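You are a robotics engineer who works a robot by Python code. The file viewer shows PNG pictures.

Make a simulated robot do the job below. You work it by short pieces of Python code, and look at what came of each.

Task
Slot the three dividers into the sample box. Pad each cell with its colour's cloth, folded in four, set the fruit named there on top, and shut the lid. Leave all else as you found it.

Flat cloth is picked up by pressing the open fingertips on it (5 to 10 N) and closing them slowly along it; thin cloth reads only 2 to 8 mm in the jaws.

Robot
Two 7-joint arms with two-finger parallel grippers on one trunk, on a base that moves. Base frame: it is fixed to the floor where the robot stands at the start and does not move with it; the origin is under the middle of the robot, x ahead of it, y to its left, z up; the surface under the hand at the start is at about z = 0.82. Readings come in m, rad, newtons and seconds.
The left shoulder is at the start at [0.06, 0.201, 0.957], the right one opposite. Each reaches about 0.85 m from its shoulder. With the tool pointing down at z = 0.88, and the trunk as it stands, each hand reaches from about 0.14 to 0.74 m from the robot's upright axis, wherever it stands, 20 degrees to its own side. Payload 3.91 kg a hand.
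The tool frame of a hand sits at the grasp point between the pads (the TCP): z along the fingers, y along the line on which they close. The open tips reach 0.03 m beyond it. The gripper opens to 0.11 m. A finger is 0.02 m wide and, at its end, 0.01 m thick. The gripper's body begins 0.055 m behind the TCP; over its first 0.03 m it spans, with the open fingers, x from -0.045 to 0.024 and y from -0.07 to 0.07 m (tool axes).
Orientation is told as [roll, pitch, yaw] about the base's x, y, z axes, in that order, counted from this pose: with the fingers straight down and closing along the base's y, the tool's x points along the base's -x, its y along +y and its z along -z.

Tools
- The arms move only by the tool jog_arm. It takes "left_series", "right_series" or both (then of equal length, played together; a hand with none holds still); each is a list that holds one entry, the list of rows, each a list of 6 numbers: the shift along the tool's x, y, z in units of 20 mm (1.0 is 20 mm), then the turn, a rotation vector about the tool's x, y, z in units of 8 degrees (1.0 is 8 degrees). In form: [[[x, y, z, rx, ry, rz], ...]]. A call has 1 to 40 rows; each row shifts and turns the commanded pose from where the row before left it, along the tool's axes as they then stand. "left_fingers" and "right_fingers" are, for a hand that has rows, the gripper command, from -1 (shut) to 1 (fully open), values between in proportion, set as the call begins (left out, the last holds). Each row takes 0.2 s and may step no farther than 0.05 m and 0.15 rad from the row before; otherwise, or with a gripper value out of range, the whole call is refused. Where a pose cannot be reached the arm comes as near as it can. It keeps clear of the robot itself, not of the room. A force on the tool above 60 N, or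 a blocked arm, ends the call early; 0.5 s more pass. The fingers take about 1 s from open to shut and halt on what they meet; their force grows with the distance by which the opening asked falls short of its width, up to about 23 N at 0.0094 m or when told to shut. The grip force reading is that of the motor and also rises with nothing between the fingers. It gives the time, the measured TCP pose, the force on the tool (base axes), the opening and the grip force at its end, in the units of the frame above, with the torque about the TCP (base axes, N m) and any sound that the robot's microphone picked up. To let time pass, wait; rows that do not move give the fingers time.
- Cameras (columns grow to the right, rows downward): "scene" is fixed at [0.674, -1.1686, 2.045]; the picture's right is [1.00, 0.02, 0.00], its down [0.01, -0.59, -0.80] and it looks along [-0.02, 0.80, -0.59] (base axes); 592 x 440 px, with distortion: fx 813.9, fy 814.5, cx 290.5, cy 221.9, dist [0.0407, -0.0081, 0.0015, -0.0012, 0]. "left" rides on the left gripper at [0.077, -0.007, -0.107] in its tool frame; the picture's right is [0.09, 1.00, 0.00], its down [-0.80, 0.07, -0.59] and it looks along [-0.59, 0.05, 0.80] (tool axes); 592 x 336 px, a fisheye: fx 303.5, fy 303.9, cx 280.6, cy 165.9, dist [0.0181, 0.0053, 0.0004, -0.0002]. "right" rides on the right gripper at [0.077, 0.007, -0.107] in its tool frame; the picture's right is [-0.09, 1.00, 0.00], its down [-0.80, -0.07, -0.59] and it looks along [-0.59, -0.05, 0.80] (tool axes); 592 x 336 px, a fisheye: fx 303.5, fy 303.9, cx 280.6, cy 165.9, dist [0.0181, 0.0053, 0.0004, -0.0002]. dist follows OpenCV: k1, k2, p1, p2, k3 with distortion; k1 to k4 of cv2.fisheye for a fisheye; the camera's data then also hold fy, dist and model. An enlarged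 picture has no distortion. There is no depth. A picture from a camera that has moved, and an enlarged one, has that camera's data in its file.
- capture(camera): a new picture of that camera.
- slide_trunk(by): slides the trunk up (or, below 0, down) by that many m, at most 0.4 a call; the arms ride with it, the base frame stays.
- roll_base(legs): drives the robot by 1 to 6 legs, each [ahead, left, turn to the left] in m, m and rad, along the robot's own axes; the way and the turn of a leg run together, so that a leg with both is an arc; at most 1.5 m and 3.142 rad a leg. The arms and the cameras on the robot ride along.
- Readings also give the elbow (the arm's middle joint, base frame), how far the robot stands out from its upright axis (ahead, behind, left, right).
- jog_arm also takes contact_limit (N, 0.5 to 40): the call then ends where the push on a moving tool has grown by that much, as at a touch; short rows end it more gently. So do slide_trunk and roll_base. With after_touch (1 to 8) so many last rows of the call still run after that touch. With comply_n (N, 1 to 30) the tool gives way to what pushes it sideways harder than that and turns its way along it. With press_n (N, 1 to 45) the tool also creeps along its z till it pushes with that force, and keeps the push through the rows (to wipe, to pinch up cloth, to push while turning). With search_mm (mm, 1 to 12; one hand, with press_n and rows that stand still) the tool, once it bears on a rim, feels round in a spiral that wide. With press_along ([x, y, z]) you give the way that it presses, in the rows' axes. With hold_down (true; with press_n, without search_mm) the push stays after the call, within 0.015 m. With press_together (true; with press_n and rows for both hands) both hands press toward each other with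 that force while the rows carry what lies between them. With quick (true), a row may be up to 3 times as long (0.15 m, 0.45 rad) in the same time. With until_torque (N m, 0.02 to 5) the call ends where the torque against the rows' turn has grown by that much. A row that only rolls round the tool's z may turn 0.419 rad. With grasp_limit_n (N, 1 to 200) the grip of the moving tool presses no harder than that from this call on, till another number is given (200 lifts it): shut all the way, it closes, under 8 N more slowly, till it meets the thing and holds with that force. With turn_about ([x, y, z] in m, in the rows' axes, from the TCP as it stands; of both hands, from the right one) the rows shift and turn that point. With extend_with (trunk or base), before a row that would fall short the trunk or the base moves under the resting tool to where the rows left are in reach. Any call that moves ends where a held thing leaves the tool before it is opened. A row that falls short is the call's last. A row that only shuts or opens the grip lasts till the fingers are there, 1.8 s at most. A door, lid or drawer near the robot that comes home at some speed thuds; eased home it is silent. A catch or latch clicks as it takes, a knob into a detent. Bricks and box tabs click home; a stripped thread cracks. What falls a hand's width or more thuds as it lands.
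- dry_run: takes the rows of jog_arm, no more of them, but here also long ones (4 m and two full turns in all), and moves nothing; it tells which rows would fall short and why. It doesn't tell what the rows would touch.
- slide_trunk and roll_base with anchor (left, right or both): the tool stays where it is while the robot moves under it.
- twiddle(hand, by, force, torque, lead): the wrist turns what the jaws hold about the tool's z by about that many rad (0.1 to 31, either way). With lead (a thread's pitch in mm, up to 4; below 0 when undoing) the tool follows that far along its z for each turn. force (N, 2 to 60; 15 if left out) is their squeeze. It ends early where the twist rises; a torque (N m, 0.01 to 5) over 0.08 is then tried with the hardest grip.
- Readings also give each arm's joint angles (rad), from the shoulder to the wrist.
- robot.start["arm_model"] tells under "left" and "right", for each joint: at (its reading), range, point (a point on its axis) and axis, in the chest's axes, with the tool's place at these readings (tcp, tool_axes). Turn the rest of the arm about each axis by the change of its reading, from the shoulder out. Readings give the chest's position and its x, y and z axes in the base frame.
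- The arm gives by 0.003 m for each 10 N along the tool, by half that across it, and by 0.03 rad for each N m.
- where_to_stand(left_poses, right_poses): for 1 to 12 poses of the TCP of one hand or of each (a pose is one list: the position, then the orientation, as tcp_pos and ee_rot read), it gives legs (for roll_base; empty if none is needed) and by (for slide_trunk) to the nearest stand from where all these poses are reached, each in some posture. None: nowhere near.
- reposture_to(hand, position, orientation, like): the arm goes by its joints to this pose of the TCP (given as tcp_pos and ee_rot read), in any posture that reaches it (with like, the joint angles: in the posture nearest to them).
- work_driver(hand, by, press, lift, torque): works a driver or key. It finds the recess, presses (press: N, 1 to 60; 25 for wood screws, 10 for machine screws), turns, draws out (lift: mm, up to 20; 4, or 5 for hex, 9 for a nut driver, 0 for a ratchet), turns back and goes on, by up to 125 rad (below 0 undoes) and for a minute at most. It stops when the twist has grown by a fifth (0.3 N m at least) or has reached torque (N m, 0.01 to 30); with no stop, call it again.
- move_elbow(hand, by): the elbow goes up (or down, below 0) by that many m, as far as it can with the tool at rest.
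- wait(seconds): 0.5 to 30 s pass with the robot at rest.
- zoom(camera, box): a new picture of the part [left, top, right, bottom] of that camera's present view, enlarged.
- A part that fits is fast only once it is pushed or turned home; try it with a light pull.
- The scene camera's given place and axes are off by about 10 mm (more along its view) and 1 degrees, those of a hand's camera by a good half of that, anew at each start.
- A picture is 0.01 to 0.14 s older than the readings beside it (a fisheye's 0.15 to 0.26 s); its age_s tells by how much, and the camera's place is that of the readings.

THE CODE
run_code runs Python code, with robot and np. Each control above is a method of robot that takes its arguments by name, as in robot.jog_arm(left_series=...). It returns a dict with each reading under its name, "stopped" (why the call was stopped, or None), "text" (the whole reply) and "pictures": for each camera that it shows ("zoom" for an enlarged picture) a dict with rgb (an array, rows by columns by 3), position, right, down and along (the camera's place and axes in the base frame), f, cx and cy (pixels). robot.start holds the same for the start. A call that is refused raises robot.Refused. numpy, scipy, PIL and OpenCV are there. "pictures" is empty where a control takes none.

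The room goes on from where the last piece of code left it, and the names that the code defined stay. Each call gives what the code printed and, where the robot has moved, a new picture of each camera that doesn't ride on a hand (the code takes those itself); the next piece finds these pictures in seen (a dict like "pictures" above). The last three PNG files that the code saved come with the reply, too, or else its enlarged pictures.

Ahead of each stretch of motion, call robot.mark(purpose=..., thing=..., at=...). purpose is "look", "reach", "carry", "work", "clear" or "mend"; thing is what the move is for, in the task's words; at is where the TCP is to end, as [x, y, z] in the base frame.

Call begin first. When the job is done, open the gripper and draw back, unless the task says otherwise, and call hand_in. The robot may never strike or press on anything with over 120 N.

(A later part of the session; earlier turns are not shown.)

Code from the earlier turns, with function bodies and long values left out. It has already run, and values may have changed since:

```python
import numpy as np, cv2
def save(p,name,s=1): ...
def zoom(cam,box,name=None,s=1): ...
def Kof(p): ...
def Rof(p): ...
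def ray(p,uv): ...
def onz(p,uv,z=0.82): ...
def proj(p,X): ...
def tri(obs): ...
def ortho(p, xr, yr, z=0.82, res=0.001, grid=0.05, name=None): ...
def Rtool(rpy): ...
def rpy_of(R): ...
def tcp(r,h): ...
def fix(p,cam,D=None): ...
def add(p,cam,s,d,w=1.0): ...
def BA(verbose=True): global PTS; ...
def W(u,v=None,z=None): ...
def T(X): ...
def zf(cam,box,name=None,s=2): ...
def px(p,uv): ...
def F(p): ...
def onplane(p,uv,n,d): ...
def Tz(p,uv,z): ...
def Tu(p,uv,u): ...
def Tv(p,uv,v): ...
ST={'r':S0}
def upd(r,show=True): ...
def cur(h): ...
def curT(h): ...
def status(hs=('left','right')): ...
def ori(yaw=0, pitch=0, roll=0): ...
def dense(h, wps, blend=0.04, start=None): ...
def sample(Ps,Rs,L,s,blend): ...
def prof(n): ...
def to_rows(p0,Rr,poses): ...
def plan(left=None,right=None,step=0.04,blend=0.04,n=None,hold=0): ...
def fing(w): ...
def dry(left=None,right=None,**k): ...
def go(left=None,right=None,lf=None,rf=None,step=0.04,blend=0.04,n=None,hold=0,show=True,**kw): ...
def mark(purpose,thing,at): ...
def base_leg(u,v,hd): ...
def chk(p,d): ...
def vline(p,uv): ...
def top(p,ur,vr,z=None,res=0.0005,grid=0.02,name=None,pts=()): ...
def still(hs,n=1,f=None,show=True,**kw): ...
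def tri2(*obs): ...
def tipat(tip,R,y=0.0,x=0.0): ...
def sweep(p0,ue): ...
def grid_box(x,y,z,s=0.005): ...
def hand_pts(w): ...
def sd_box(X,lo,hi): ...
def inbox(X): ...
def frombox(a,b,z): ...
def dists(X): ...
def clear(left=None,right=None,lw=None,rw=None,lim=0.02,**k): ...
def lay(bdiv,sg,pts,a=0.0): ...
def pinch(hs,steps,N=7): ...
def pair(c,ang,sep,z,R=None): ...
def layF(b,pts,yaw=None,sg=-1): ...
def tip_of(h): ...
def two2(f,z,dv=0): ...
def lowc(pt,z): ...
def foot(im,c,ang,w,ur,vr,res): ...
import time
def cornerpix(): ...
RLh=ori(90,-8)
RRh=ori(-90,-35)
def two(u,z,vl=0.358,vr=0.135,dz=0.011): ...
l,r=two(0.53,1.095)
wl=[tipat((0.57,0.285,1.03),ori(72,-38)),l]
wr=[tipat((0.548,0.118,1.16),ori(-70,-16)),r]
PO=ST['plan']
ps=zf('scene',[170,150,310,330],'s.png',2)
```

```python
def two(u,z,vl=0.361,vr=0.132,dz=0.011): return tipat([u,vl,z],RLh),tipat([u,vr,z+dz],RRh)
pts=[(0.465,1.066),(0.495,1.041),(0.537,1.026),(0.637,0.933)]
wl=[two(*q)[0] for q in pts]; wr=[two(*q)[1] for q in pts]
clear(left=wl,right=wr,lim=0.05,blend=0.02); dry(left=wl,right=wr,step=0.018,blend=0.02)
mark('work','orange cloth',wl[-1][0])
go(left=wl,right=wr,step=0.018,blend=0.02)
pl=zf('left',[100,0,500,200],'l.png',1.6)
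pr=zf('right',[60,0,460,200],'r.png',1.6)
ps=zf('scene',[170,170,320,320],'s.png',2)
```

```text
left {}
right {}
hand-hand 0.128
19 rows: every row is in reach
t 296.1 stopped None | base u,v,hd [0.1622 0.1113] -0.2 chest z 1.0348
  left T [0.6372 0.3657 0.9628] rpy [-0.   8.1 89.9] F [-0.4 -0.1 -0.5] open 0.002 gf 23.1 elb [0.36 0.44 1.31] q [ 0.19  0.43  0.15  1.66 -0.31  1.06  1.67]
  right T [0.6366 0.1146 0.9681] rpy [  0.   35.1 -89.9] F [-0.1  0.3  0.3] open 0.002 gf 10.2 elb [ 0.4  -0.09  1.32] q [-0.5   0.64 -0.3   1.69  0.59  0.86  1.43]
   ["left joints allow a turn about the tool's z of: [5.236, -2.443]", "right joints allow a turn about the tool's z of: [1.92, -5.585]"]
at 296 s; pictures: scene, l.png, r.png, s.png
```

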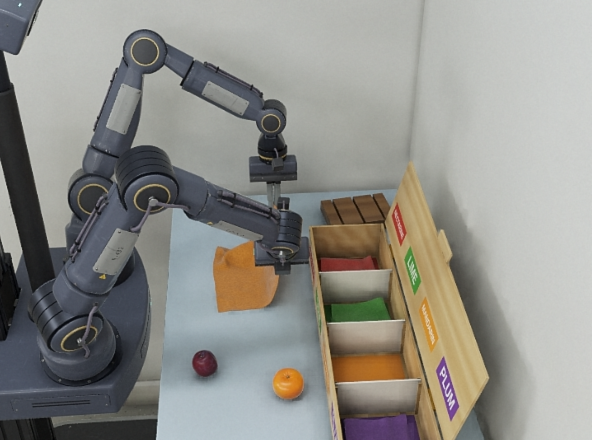

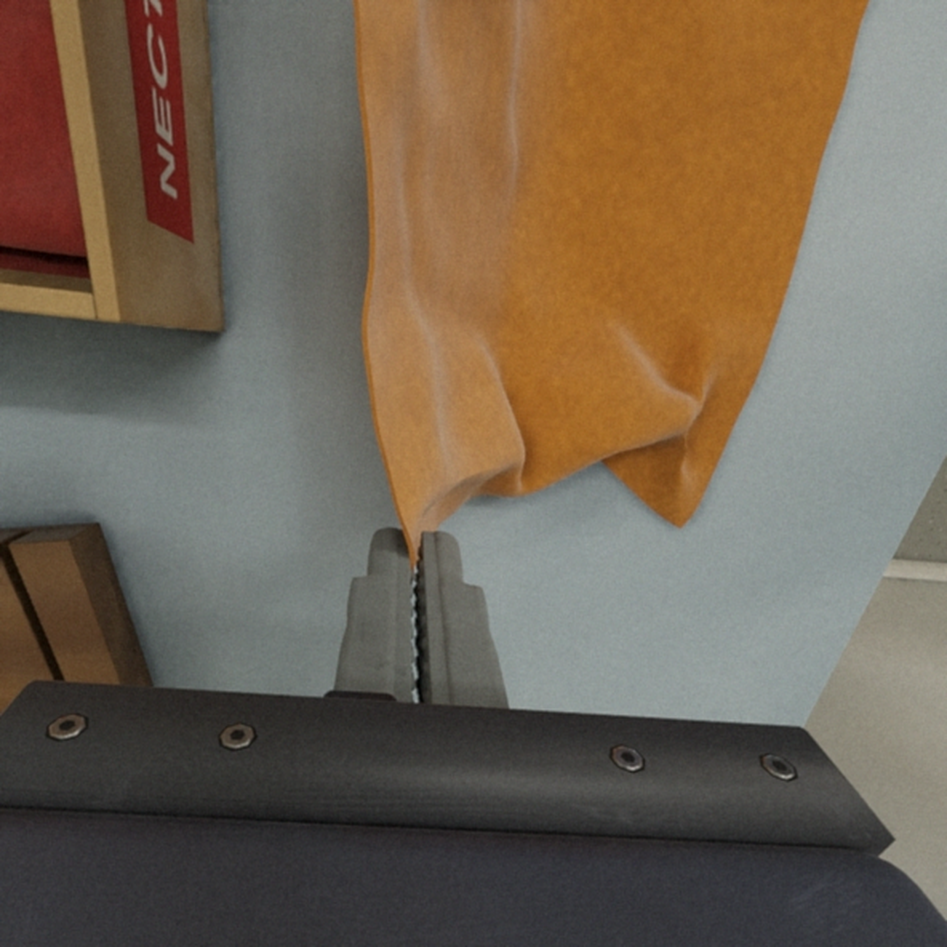

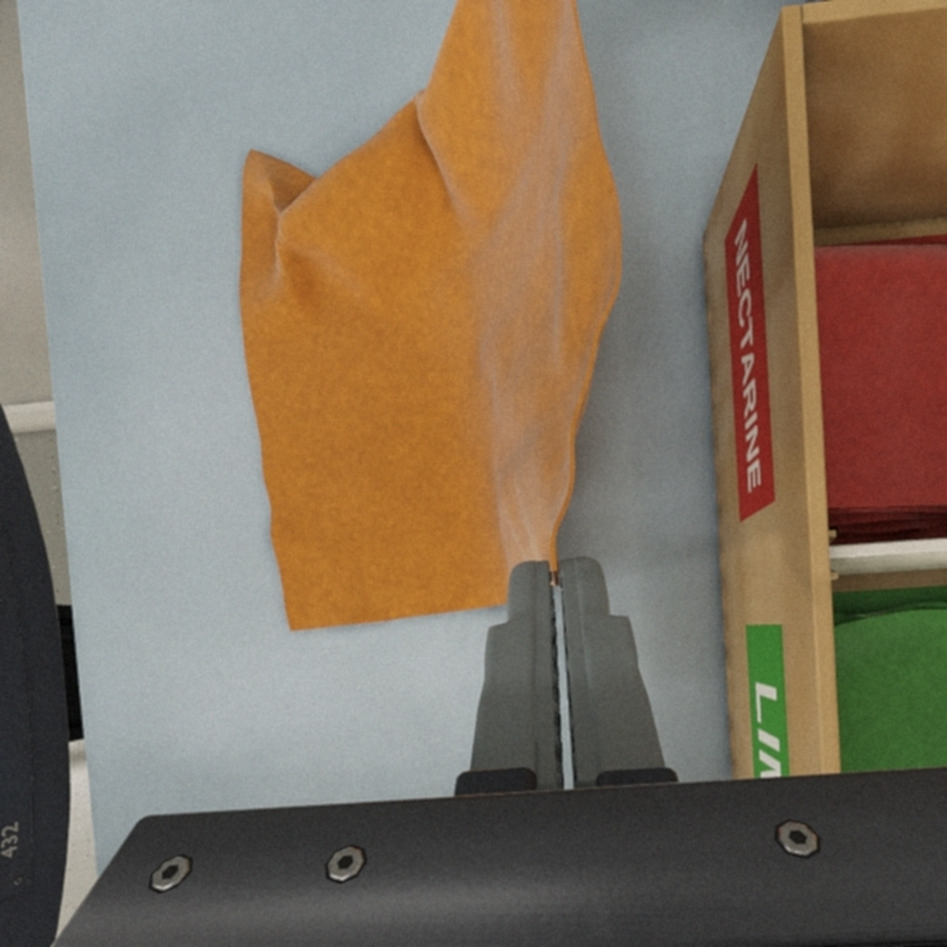

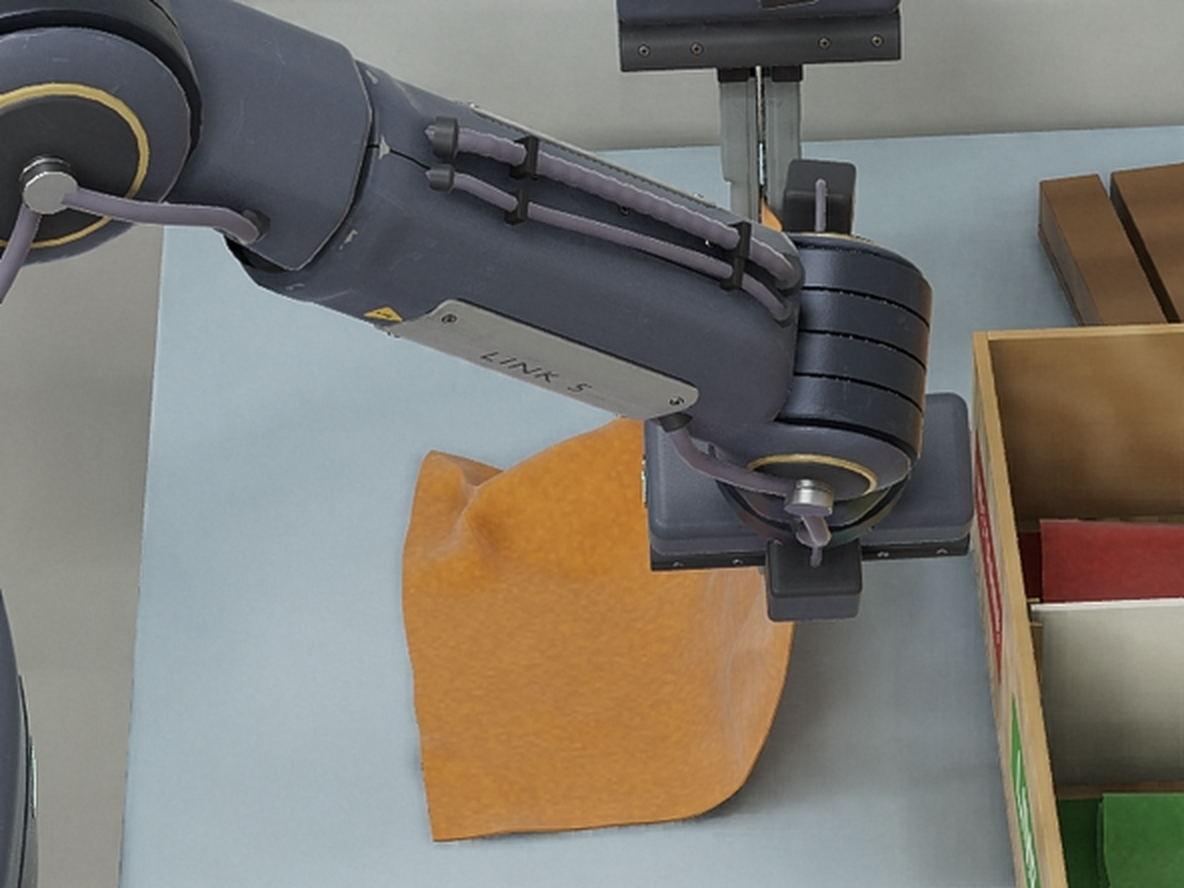

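```python
a=top(pl,(0.44,0.68),(0.20,0.42),res=0.0003,name='a.png')
b=top(pr,(0.44,0.68),(0.08,0.42),res=0.0004,name='b.png')
pl2=zf('left',[270,20,420,170],'l.png',1.6)
print('corner L',tri2((pl,(682,527)),(ps,(430,451))),'R',tri2((pr,(291,630)),(ps,(433,841))))
print('peak',tri2((pl,(700,402)),(pr,(281,243))),tri2((pl,(688,432)),(pr,(281,212))))
print('knee',tri2((pl,(522,470)),(pr,(421,95))))
```

```text
corner L (array([0.4967, 0.375 , 0.818 ]), [0.001, 0.001]) R (array([0.4966, 0.129 , 0.8205]), [0.0, 0.0])
peak (array([0.5135, 0.3167, 0.8304]), [0.001, 0.001]) (array([0.5164, 0.3289, 0.8337]), [0.001, 0.001])
knee (array([0.5939, 0.3455, 0.8646]), [0.0006, 0.0006])
at 296 s; pictures: a.png, b.png, l.png
```

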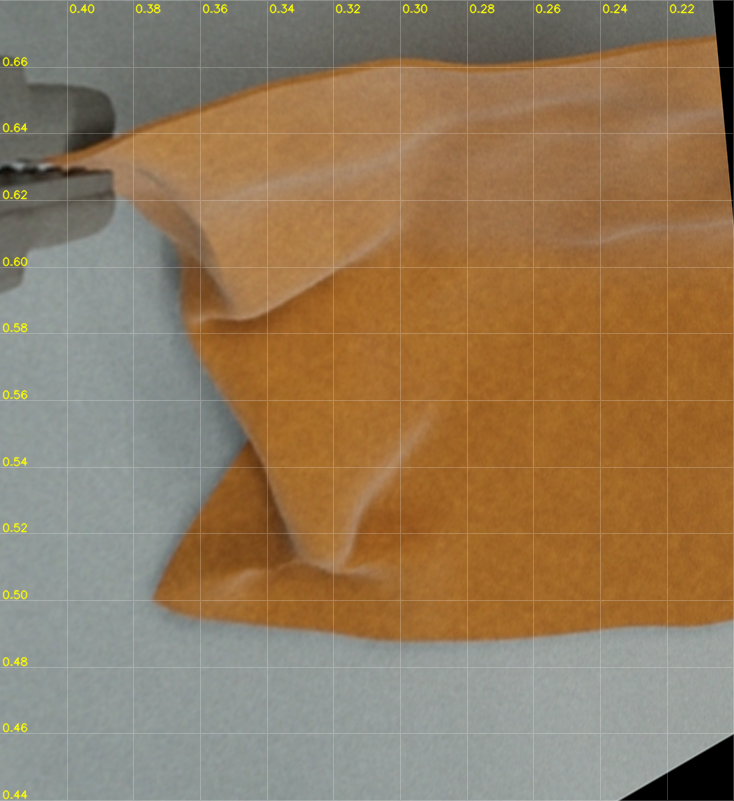

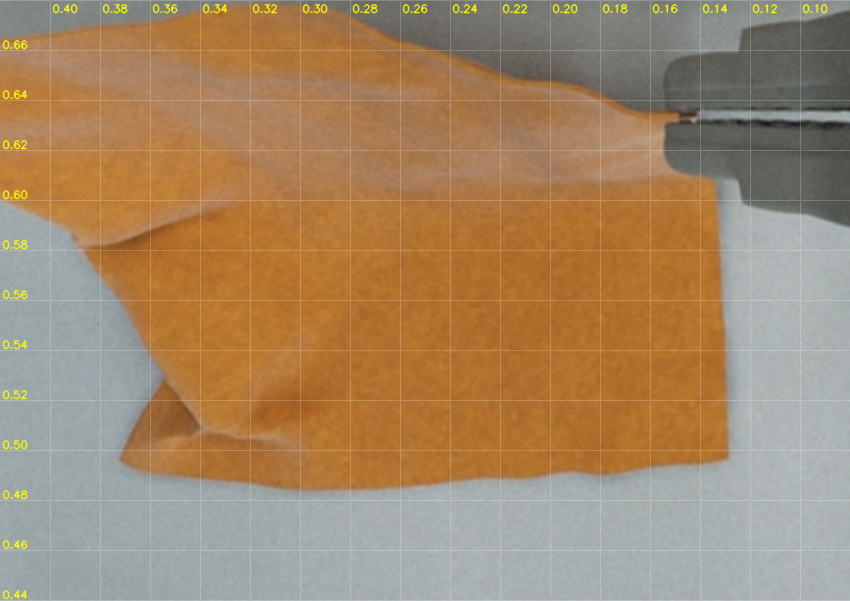

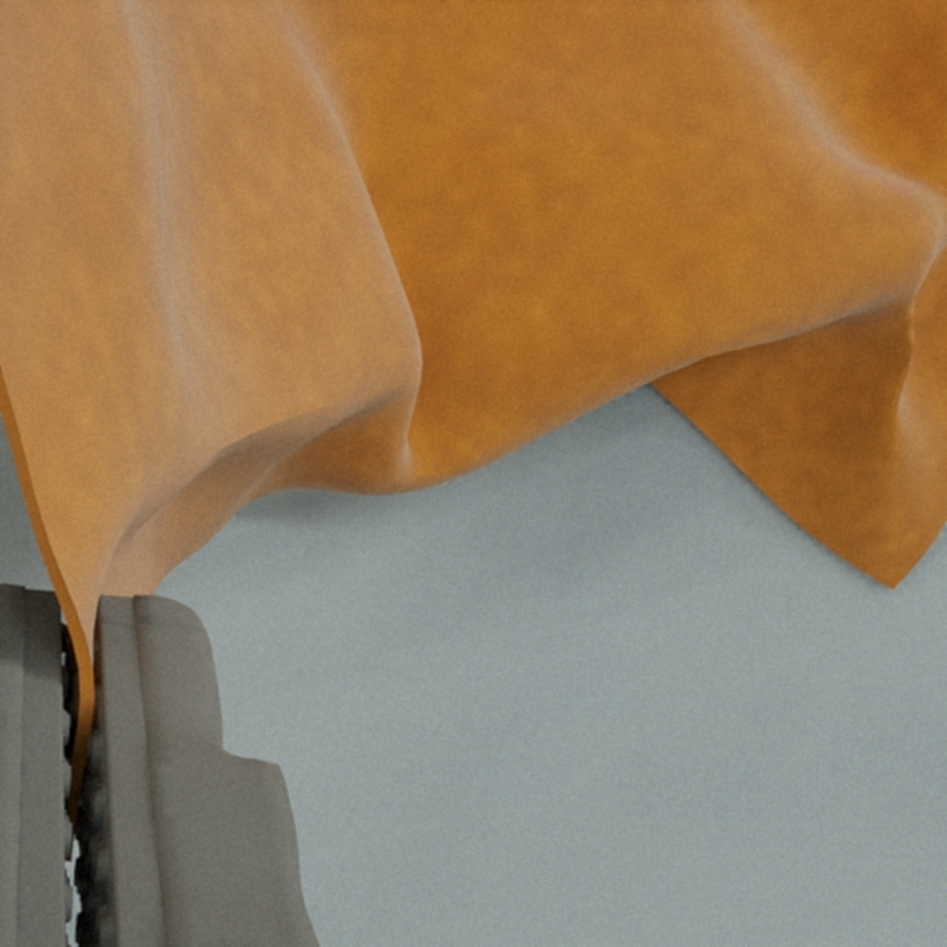

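```python
pts=[(0.64,0.99),(0.655,1.05),(0.668,1.075)]
wl=[two(*q)[0] for q in pts]; wr=[two(*q)[1] for q in pts]
clear(left=wl,right=wr,lim=0.05,blend=0.02); dry(left=wl,right=wr,step=0.018,blend=0.02)
mark('mend','orange cloth',wl[-1][0])
go(left=wl,right=wr,step=0.018,blend=0.02)
time.sleep(2.6)
pl=zf('left',[100,0,460,200],'l.png',1.6)
pr=zf('right',[110,0,470,200],'r.png',1.6)
ps=zf('scene',[210,170,350,330],'s.png',2)
```

```text
left {}
right {}
hand-hand 0.133
11 rows: every row is in reach
t 298.9 stopped None | base u,v,hd [0.1622 0.1113] -0.2 chest z 1.0348
  left T [0.6678 0.3642 1.1044] rpy [ 0.   8.1 90. ] F [ 0.1 -0.1 -0.5] open 0.002 gf 23.1 elb [0.36 0.43 1.32] q [ 0.08  0.39  0.17  1.27 -0.27  1.5   1.68]
  right T [0.668  0.1153 1.1106] rpy [ -0.   35.1 -90. ] F [-0.3  0.4  0. ] open 0.002 gf 9.4 elb [ 0.37 -0.1   1.34] q [-0.59  0.56 -0.36  1.33  0.46  1.24  1.71]
   ["left joints allow a turn about the tool's z of: [5.061, -1.396]", "right joints allow a turn about the tool's z of: [1.396, -5.585]"]
at 302 s; pictures: scene, l.png, r.png, s.png
```

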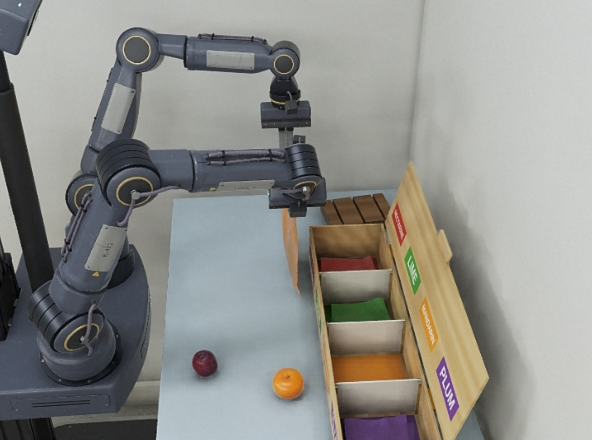

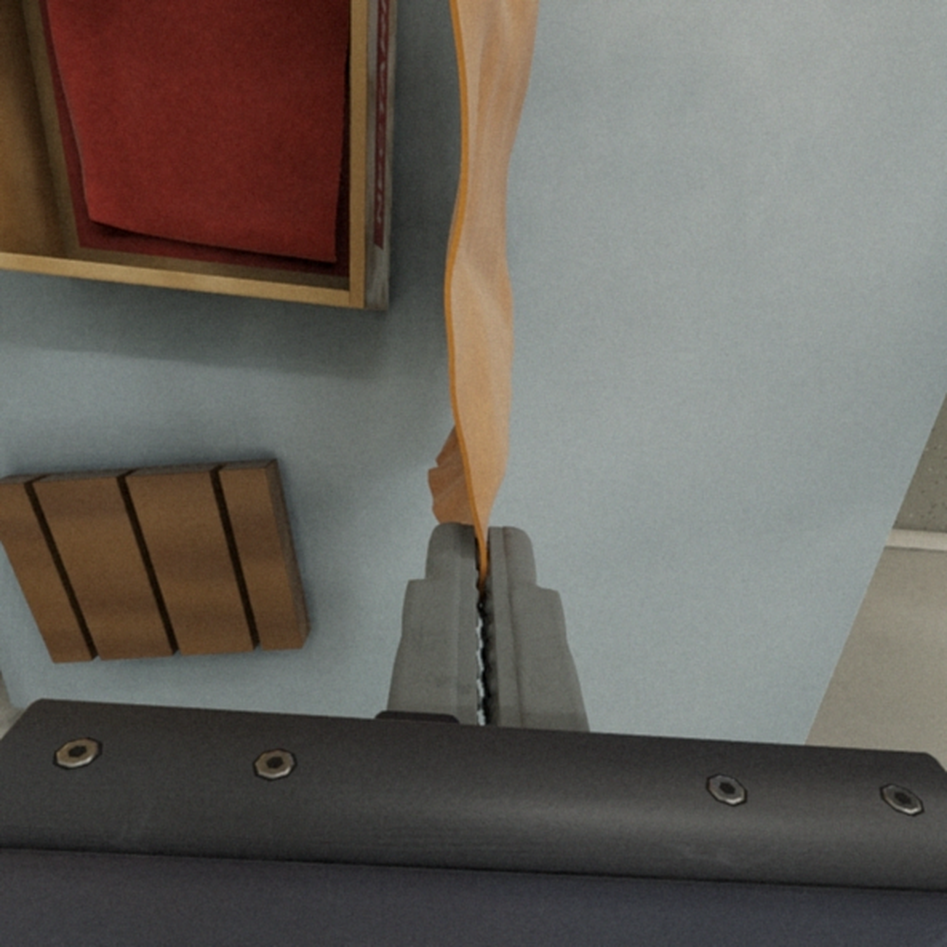

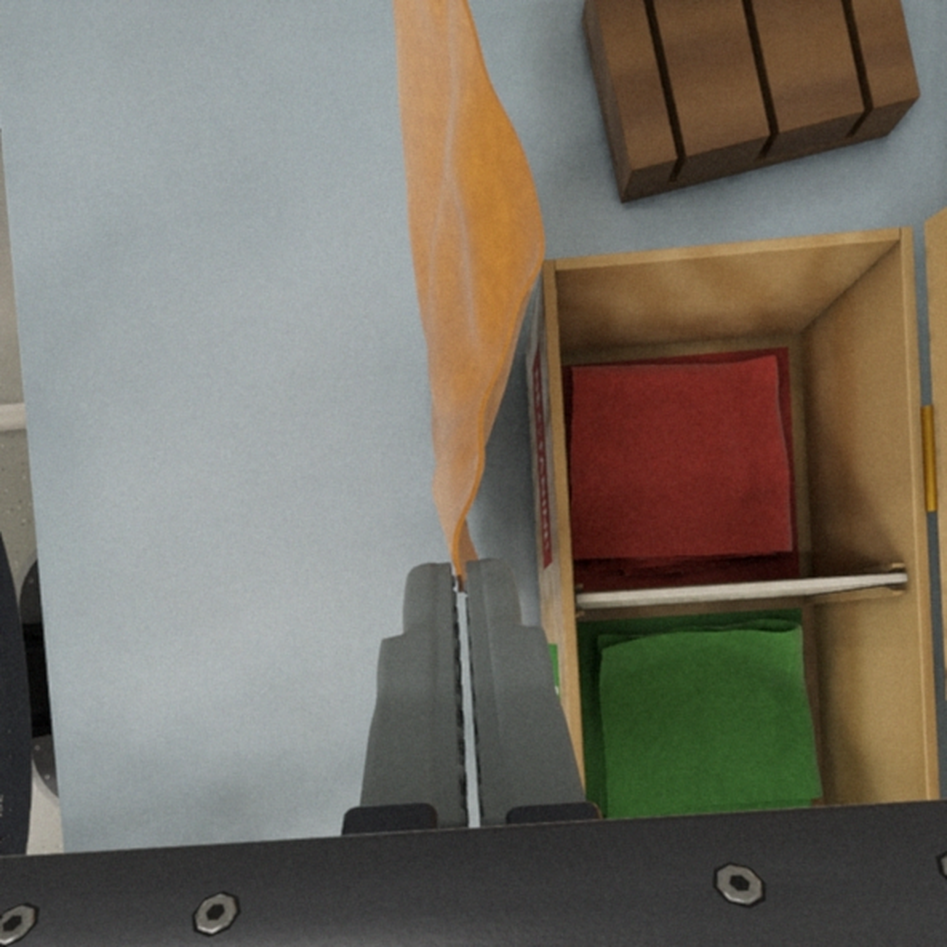

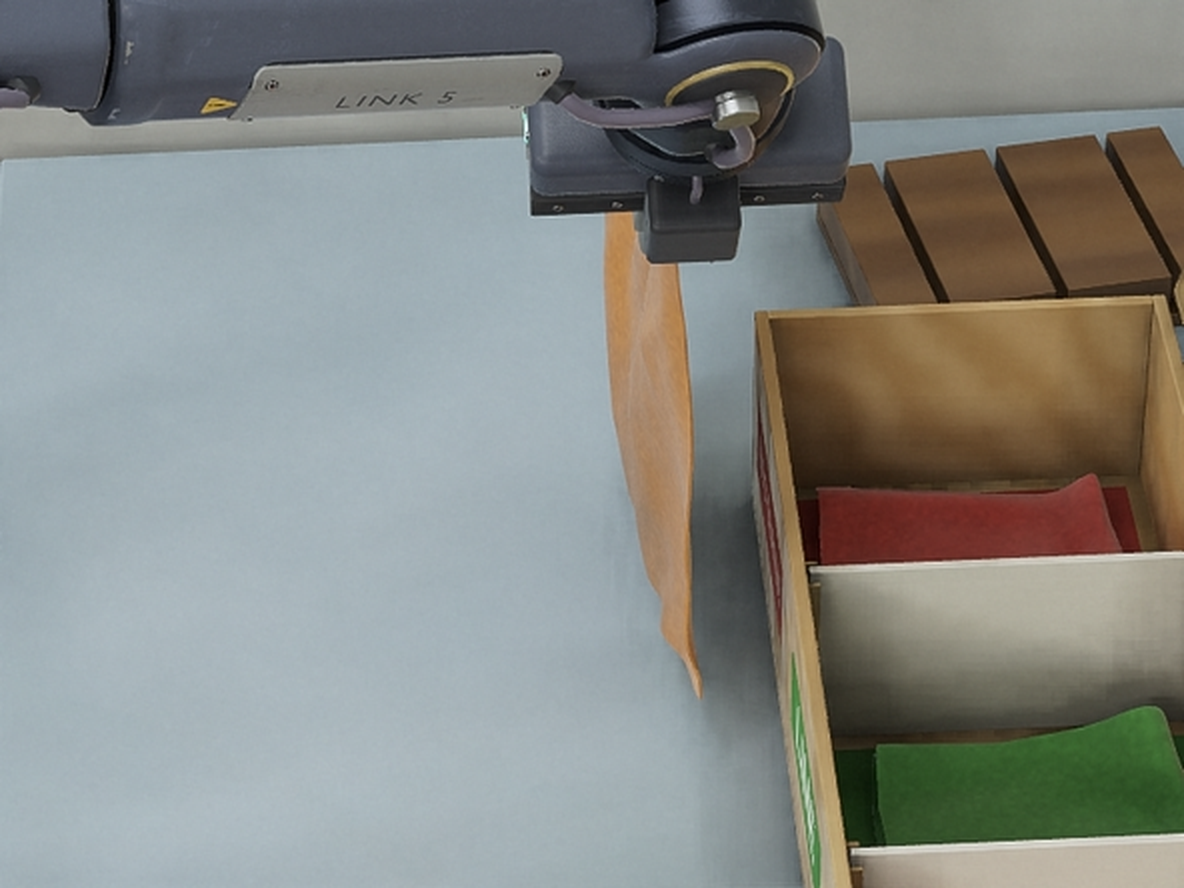

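```python
pts=[(0.648,1.064),(0.622,1.041),(0.58,1.026),(0.482,0.933)]
wl=[two(*q)[0] for q in pts]; wr=[two(*q)[1] for q in pts]
clear(left=wl,right=wr,lim=0.05,blend=0.02); dry(left=wl,right=wr,step=0.018,blend=0.02)
mark('work','orange cloth',wl[-1][0])
go(left=wl,right=wr,step=0.018,blend=0.02)
pl=zf('left',[60,0,460,200],'l.png',1.6)
pr=zf('right',[110,0,510,200],'r.png',1.6)
ps=zf('scene',[170,170,320,320],'s.png',2)
```

```text
left {}
right {}
hand-hand 0.132
15 rows: every row is in reach
t 305.0 stopped None | base u,v,hd [0.1622 0.1113] -0.2 chest z 1.0348
  left T [0.4825 0.3658 0.962 ] rpy [-0.   7.6 89.9] F [-0.  -0.2 -0.3] open 0.002 gf 22.8 elb [0.23 0.43 1.35] q [ 0.19  0.02  0.08  2.19 -0.28  0.92  1.62]
  right T [0.4819 0.1141 0.9697] rpy [ -0.1  34.6 -90. ] F [-0.2  0.3  0.4] open 0.002 gf 9.9 elb [ 0.31 -0.14  1.36] q [-0.67  0.32 -0.26  2.22  0.59  0.59  1.5 ]
   ["left joints allow a turn about the tool's z of: [4.538, -1.396]", "right joints allow a turn about the tool's z of: [2.094, -6.109]"]
at 305 s; pictures: scene, l.png, r.png, s.png
```

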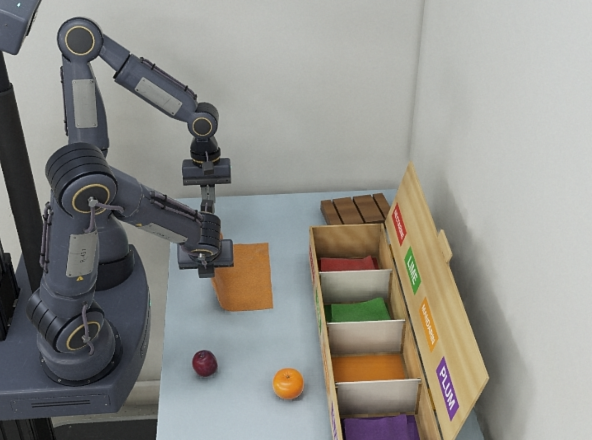

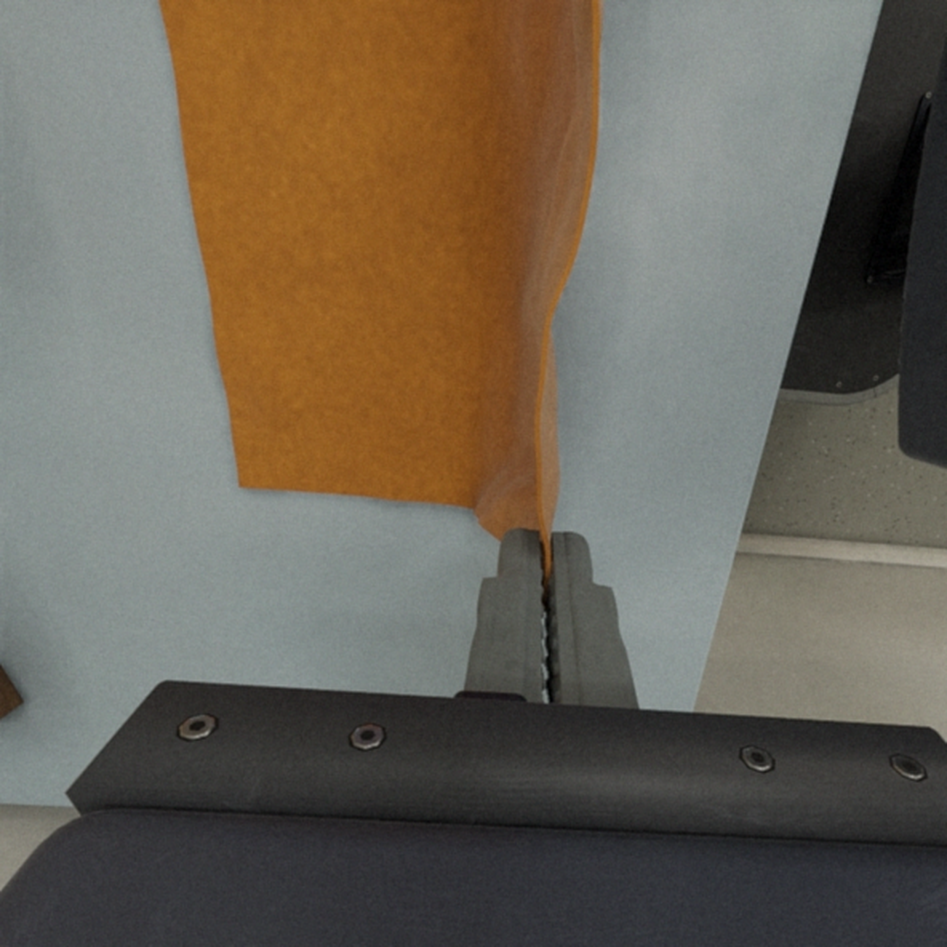

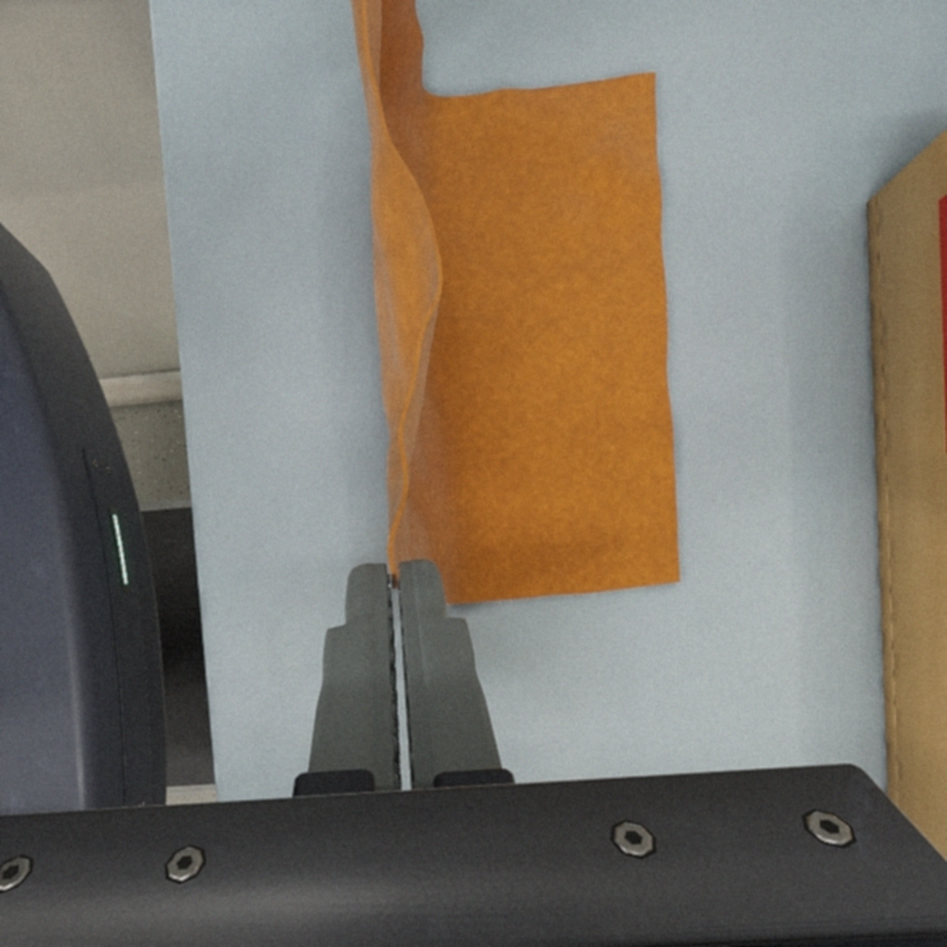

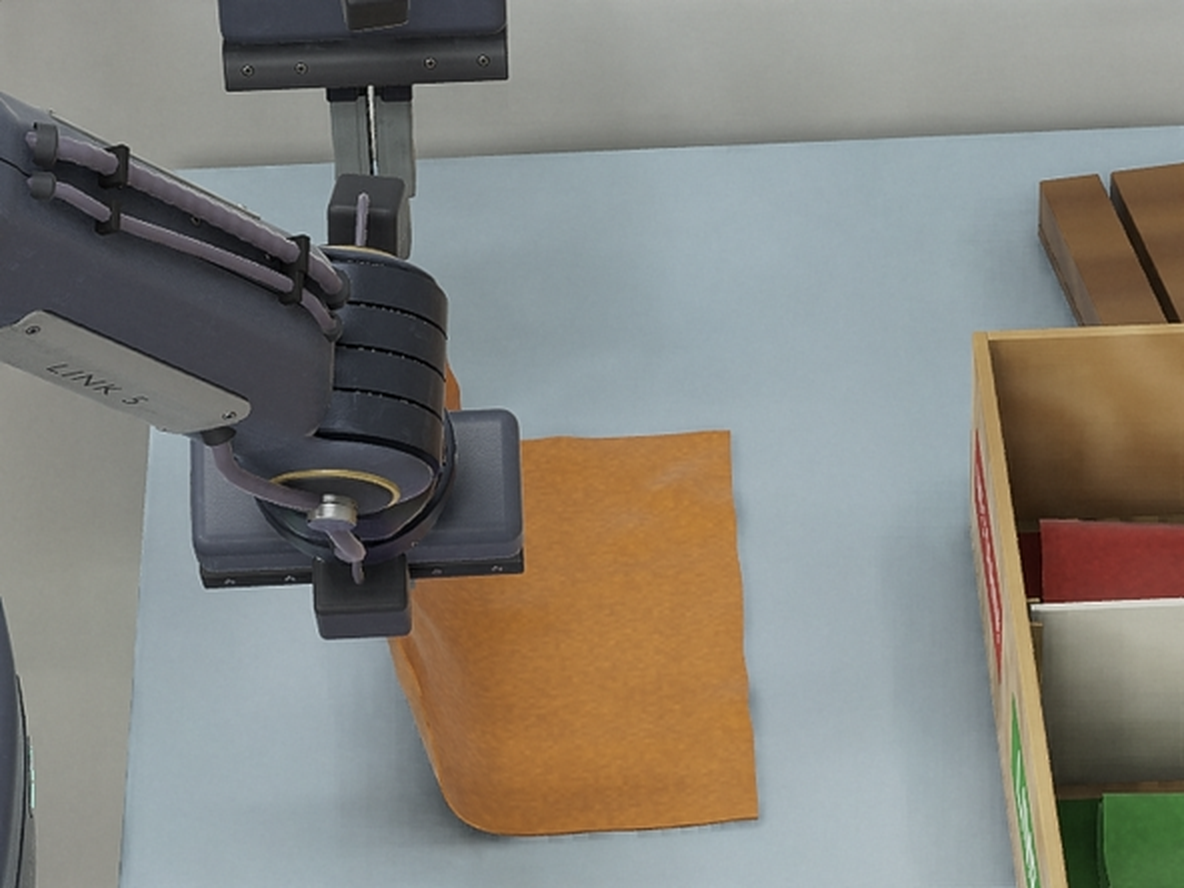

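```python
cL=Tz(pl,(240,487),0.822); cR=Tz(pr,(680,580),0.822); print(cL,cR,Tz(pr,(655,72),0.822),Tz(ps,(730,431),0.822),Tz(ps,(758,818),0.822))
print(Tz(pl,(470,506),0.822),Tz(pr,(470,603),0.822))
def two2(f,z,dz):
    uL=0.482+f*(cL[0]-0.026-0.482); uR=0.482+f*(cR[0]-0.015-0.482)
    vL=0.361+f*(cL[1]-0.011-0.361); vR=0.132+f*(cR[1]+0.004-0.132)
    return tipat([uL,vL,z],RLh),tipat([uR,vR,z+dz],RRh)
pts=[(0.38,0.924,0.011),(0.68,0.898,0.010),(0.92,0.861,0.007),(1.0,0.834,0.003)]
wl=[two2(*q)[0] for q in pts]; wr=[two2(*q)[1] for q in pts]
print([w[0]+0.03*w[1][:,2] for w in wl],[w[0]+0.03*w[1][:,2] for w in wr])
clear(left=wl,right=wr,lw=0.06,rw=0.06,lim=0.05,blend=0.02); dry(left=wl,right=wr,step=0.018,blend=0.02)
```

```text
[0.6225 0.3774 0.822 ] [0.62   0.1326 0.822 ] [0.6222 0.3761 0.822 ] [0.6227 0.3749 0.822 ] [0.6206 0.1308 0.822 ]
[0.5146 0.3777 0.822 ] [0.5169 0.1291 0.822 ]
[array([0.5255, 0.3631, 0.924 ]), array([0.5599, 0.3647, 0.898 ]), array([0.5874, 0.366 , 0.861 ]), array([0.5965, 0.3664, 0.834 ])] [array([0.5287, 0.1338, 0.935 ]), array([0.5656, 0.1351, 0.908 ]), array([0.5951, 0.1362, 0.868 ]), array([0.605 , 0.1366, 0.837 ])]
left {'table': (0.0126, 0.97)}
right {'table': (0.0113, 0.97)}
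hand-hand 0.133
12 rows: every row is in reach
at 305 s; pictures: scene
```

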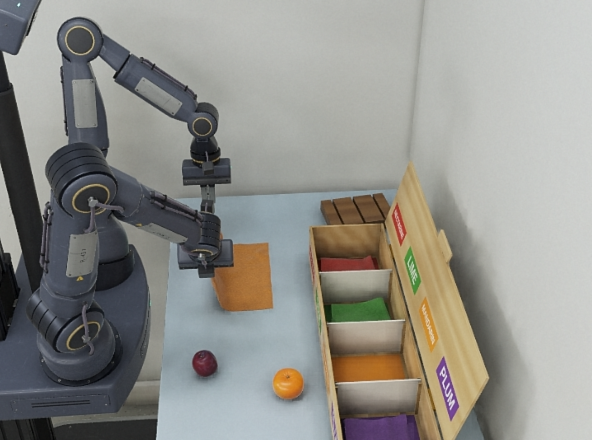

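```python
mark('work','orange cloth',wl[-1][0])
go(left=wl,right=wr,step=0.018,blend=0.02)
pl=zf('left',[130,0,430,200],'l.png',1.6)
pr=zf('right',[140,0,440,200],'r.png',1.6)
ps=zf('scene',[190,200,320,330],'s.png',2)
```

```text
t 308.1 stopped None | base u,v,hd [0.1622 0.1113] -0.2 chest z 1.0351
  left T [0.5966 0.3705 0.8646] rpy [-0.3  8.2 89.8] F [ 0.1 -0.1  0. ] open 0.002 gf 22.5 elb [0.39 0.45 1.3 ] q [ 0.24  0.52  0.06  1.9  -0.36  0.72  1.66]
  right T [0.6051 0.1198 0.8612] rpy [  0.2  35.  -90.2] F [0.1 0.2 0.4] open 0.002 gf 10.1 elb [ 0.45 -0.09  1.29] q [-0.36  0.8  -0.17  1.86  0.77  0.56  1.14]
   ["left joints allow a turn about the tool's z of: [5.236, -2.618]", "right joints allow a turn about the tool's z of: [2.094, -5.585]"]
at 308 s; pictures: scene, l.png, r.png, s.png
```

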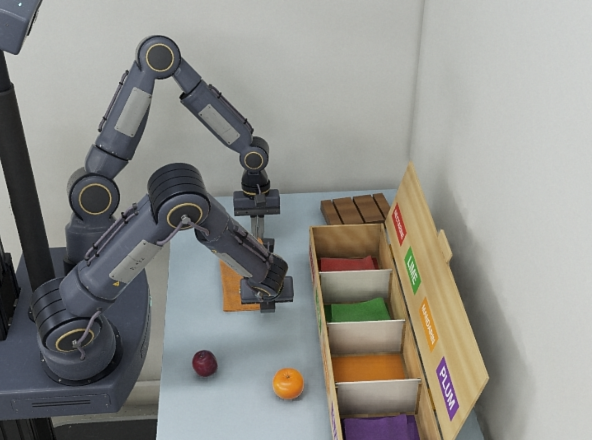

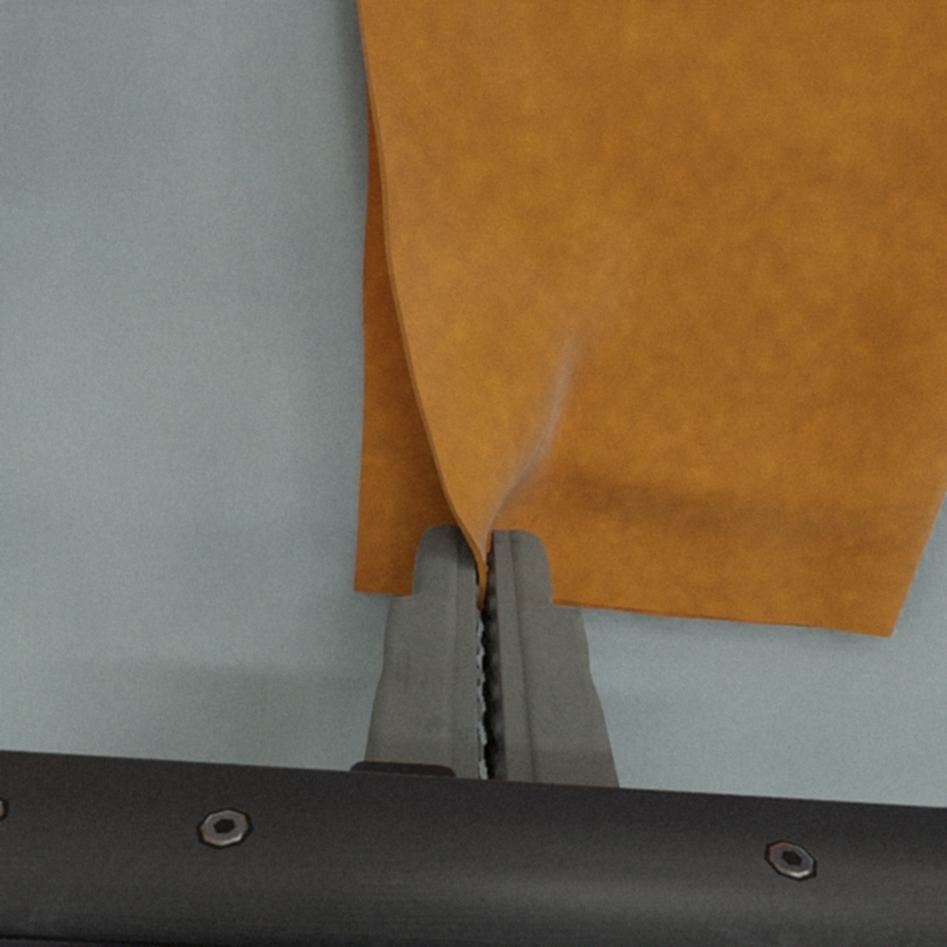

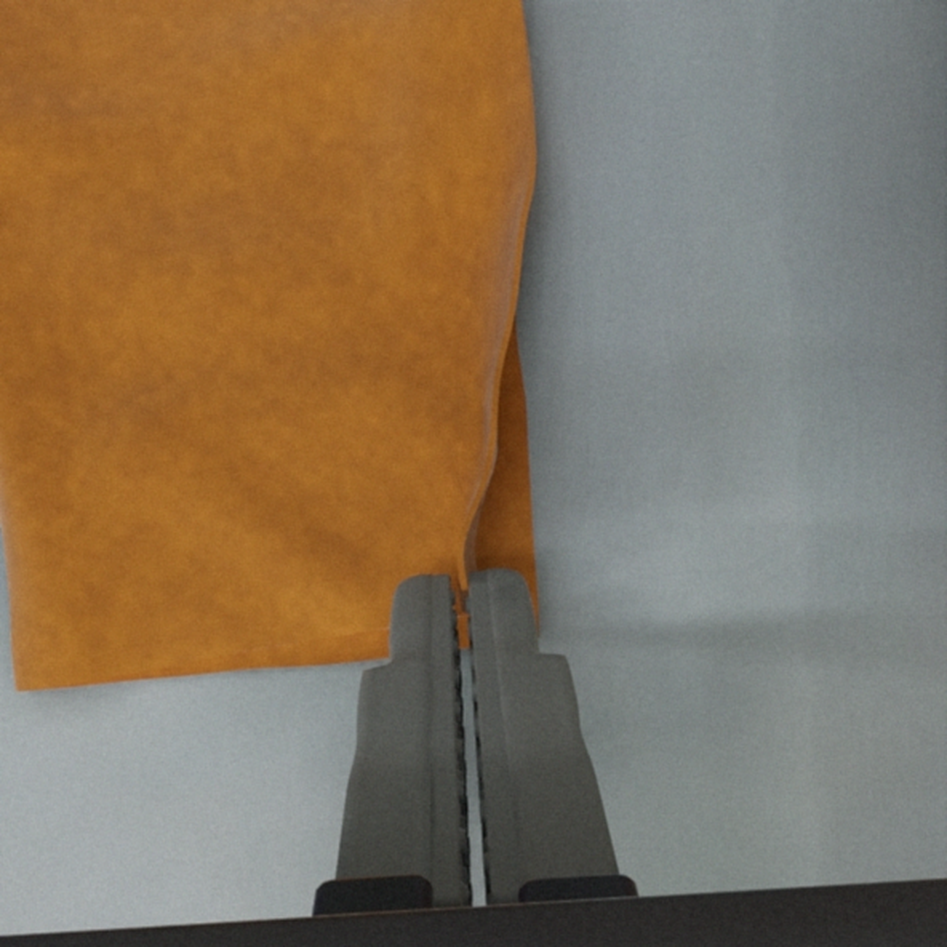

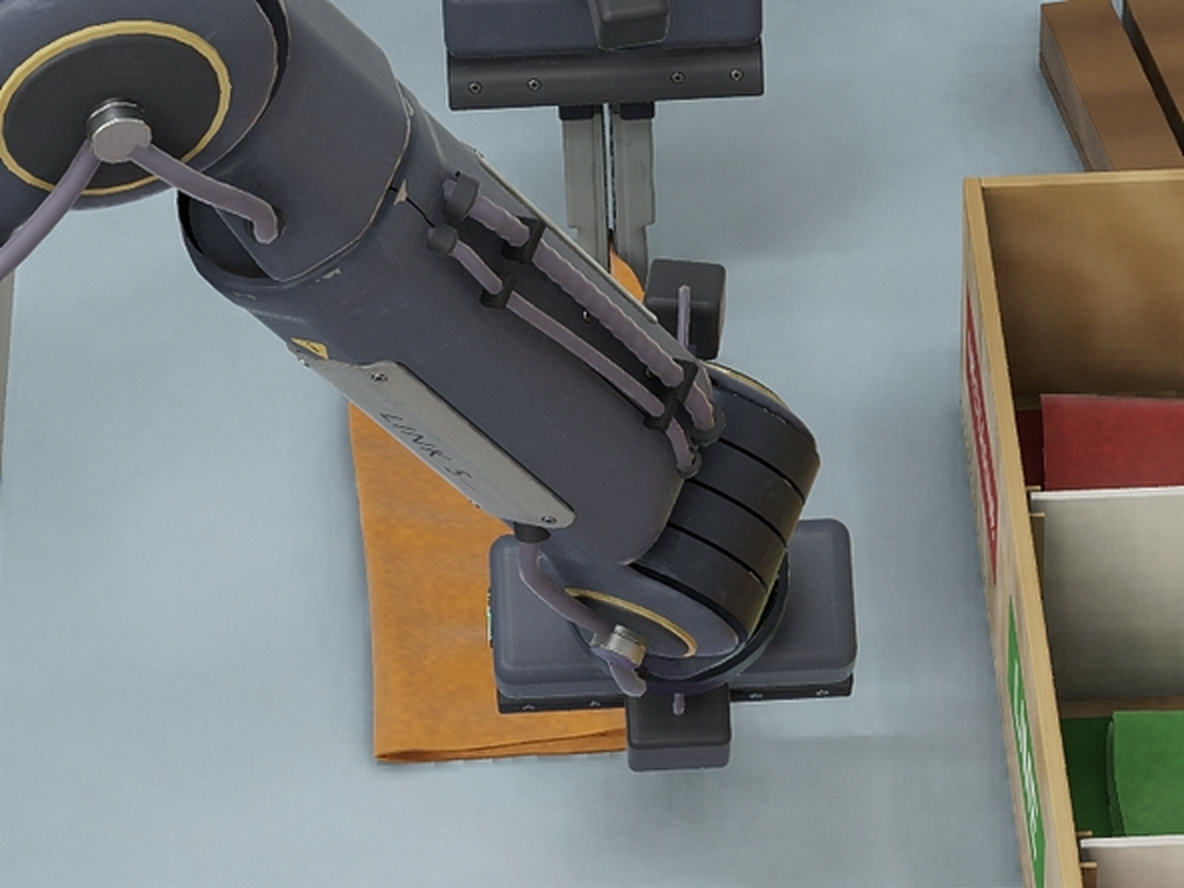

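```python
pL,RLc=curT('left'); pR,RRc=curT('right')
wl=[(pL+[0,0.008,0.055],RLc),((0.56,0.42,0.98),ori(55,-4)),((0.50,0.44,1.02),ori(15))]
wr=[(pR+[0,-0.012,0.05],RRc),((0.585,0.17,0.945),ori(-50,-15)),((0.56,0.254,0.935),ori(0))]
clear(left=wl,right=wr,lw=0.055,rw=0.055,lim=0.05); dry(left=wl,right=wr,step=0.03)
mark('clear','orange cloth',pR)
still(['left','right'],1,f=0.053,show=False)
mark('reach','orange cloth',(0.56,0.254,0.856))
go(left=wl,right=wr,step=0.03)
pr=zf('right',[90,0,490,260],'r.png',1.6)
ps=zf('scene',[190,200,320,330],'s.png',2)
b=top(pr,(0.46,0.66),(0.10,0.41),res=0.0004,name='b.png')
```

```text
left {'table': (0.0154, 0.0)}
right {'table': (0.0126, 0.0)}
hand-hand 0.083
21 rows: every row is in reach
t 314.2 stopped None | base u,v,hd [0.1622 0.1113] -0.2 chest z 1.0351
  left T [0.5011 0.4405 1.0206] rpy [ 0.1  0.  14.7] F [-0.1 -0.2 -0.5] open 0.0527 gf 0.0 elb [0.22 0.42 1.35] q [ 0.36 -0.03  0.16  1.98 -0.38  1.15  0.21]
  right T [0.5598 0.2532 0.9353] rpy [0.2 0.1 0.4] F [-0.1  0.2  0. ] open 0.0535 gf 0.0 elb [0.39 0.05 1.3 ] q [-0.94  0.93 -0.19  1.44 -0.1   1.04  0.86]
   ["left joints allow a turn about the tool's z of: [3.142, -2.793]", "right joints allow a turn about the tool's z of: [2.793, -4.363]"]
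at 314 s; pictures: scene, r.png, s.png, b.png
```

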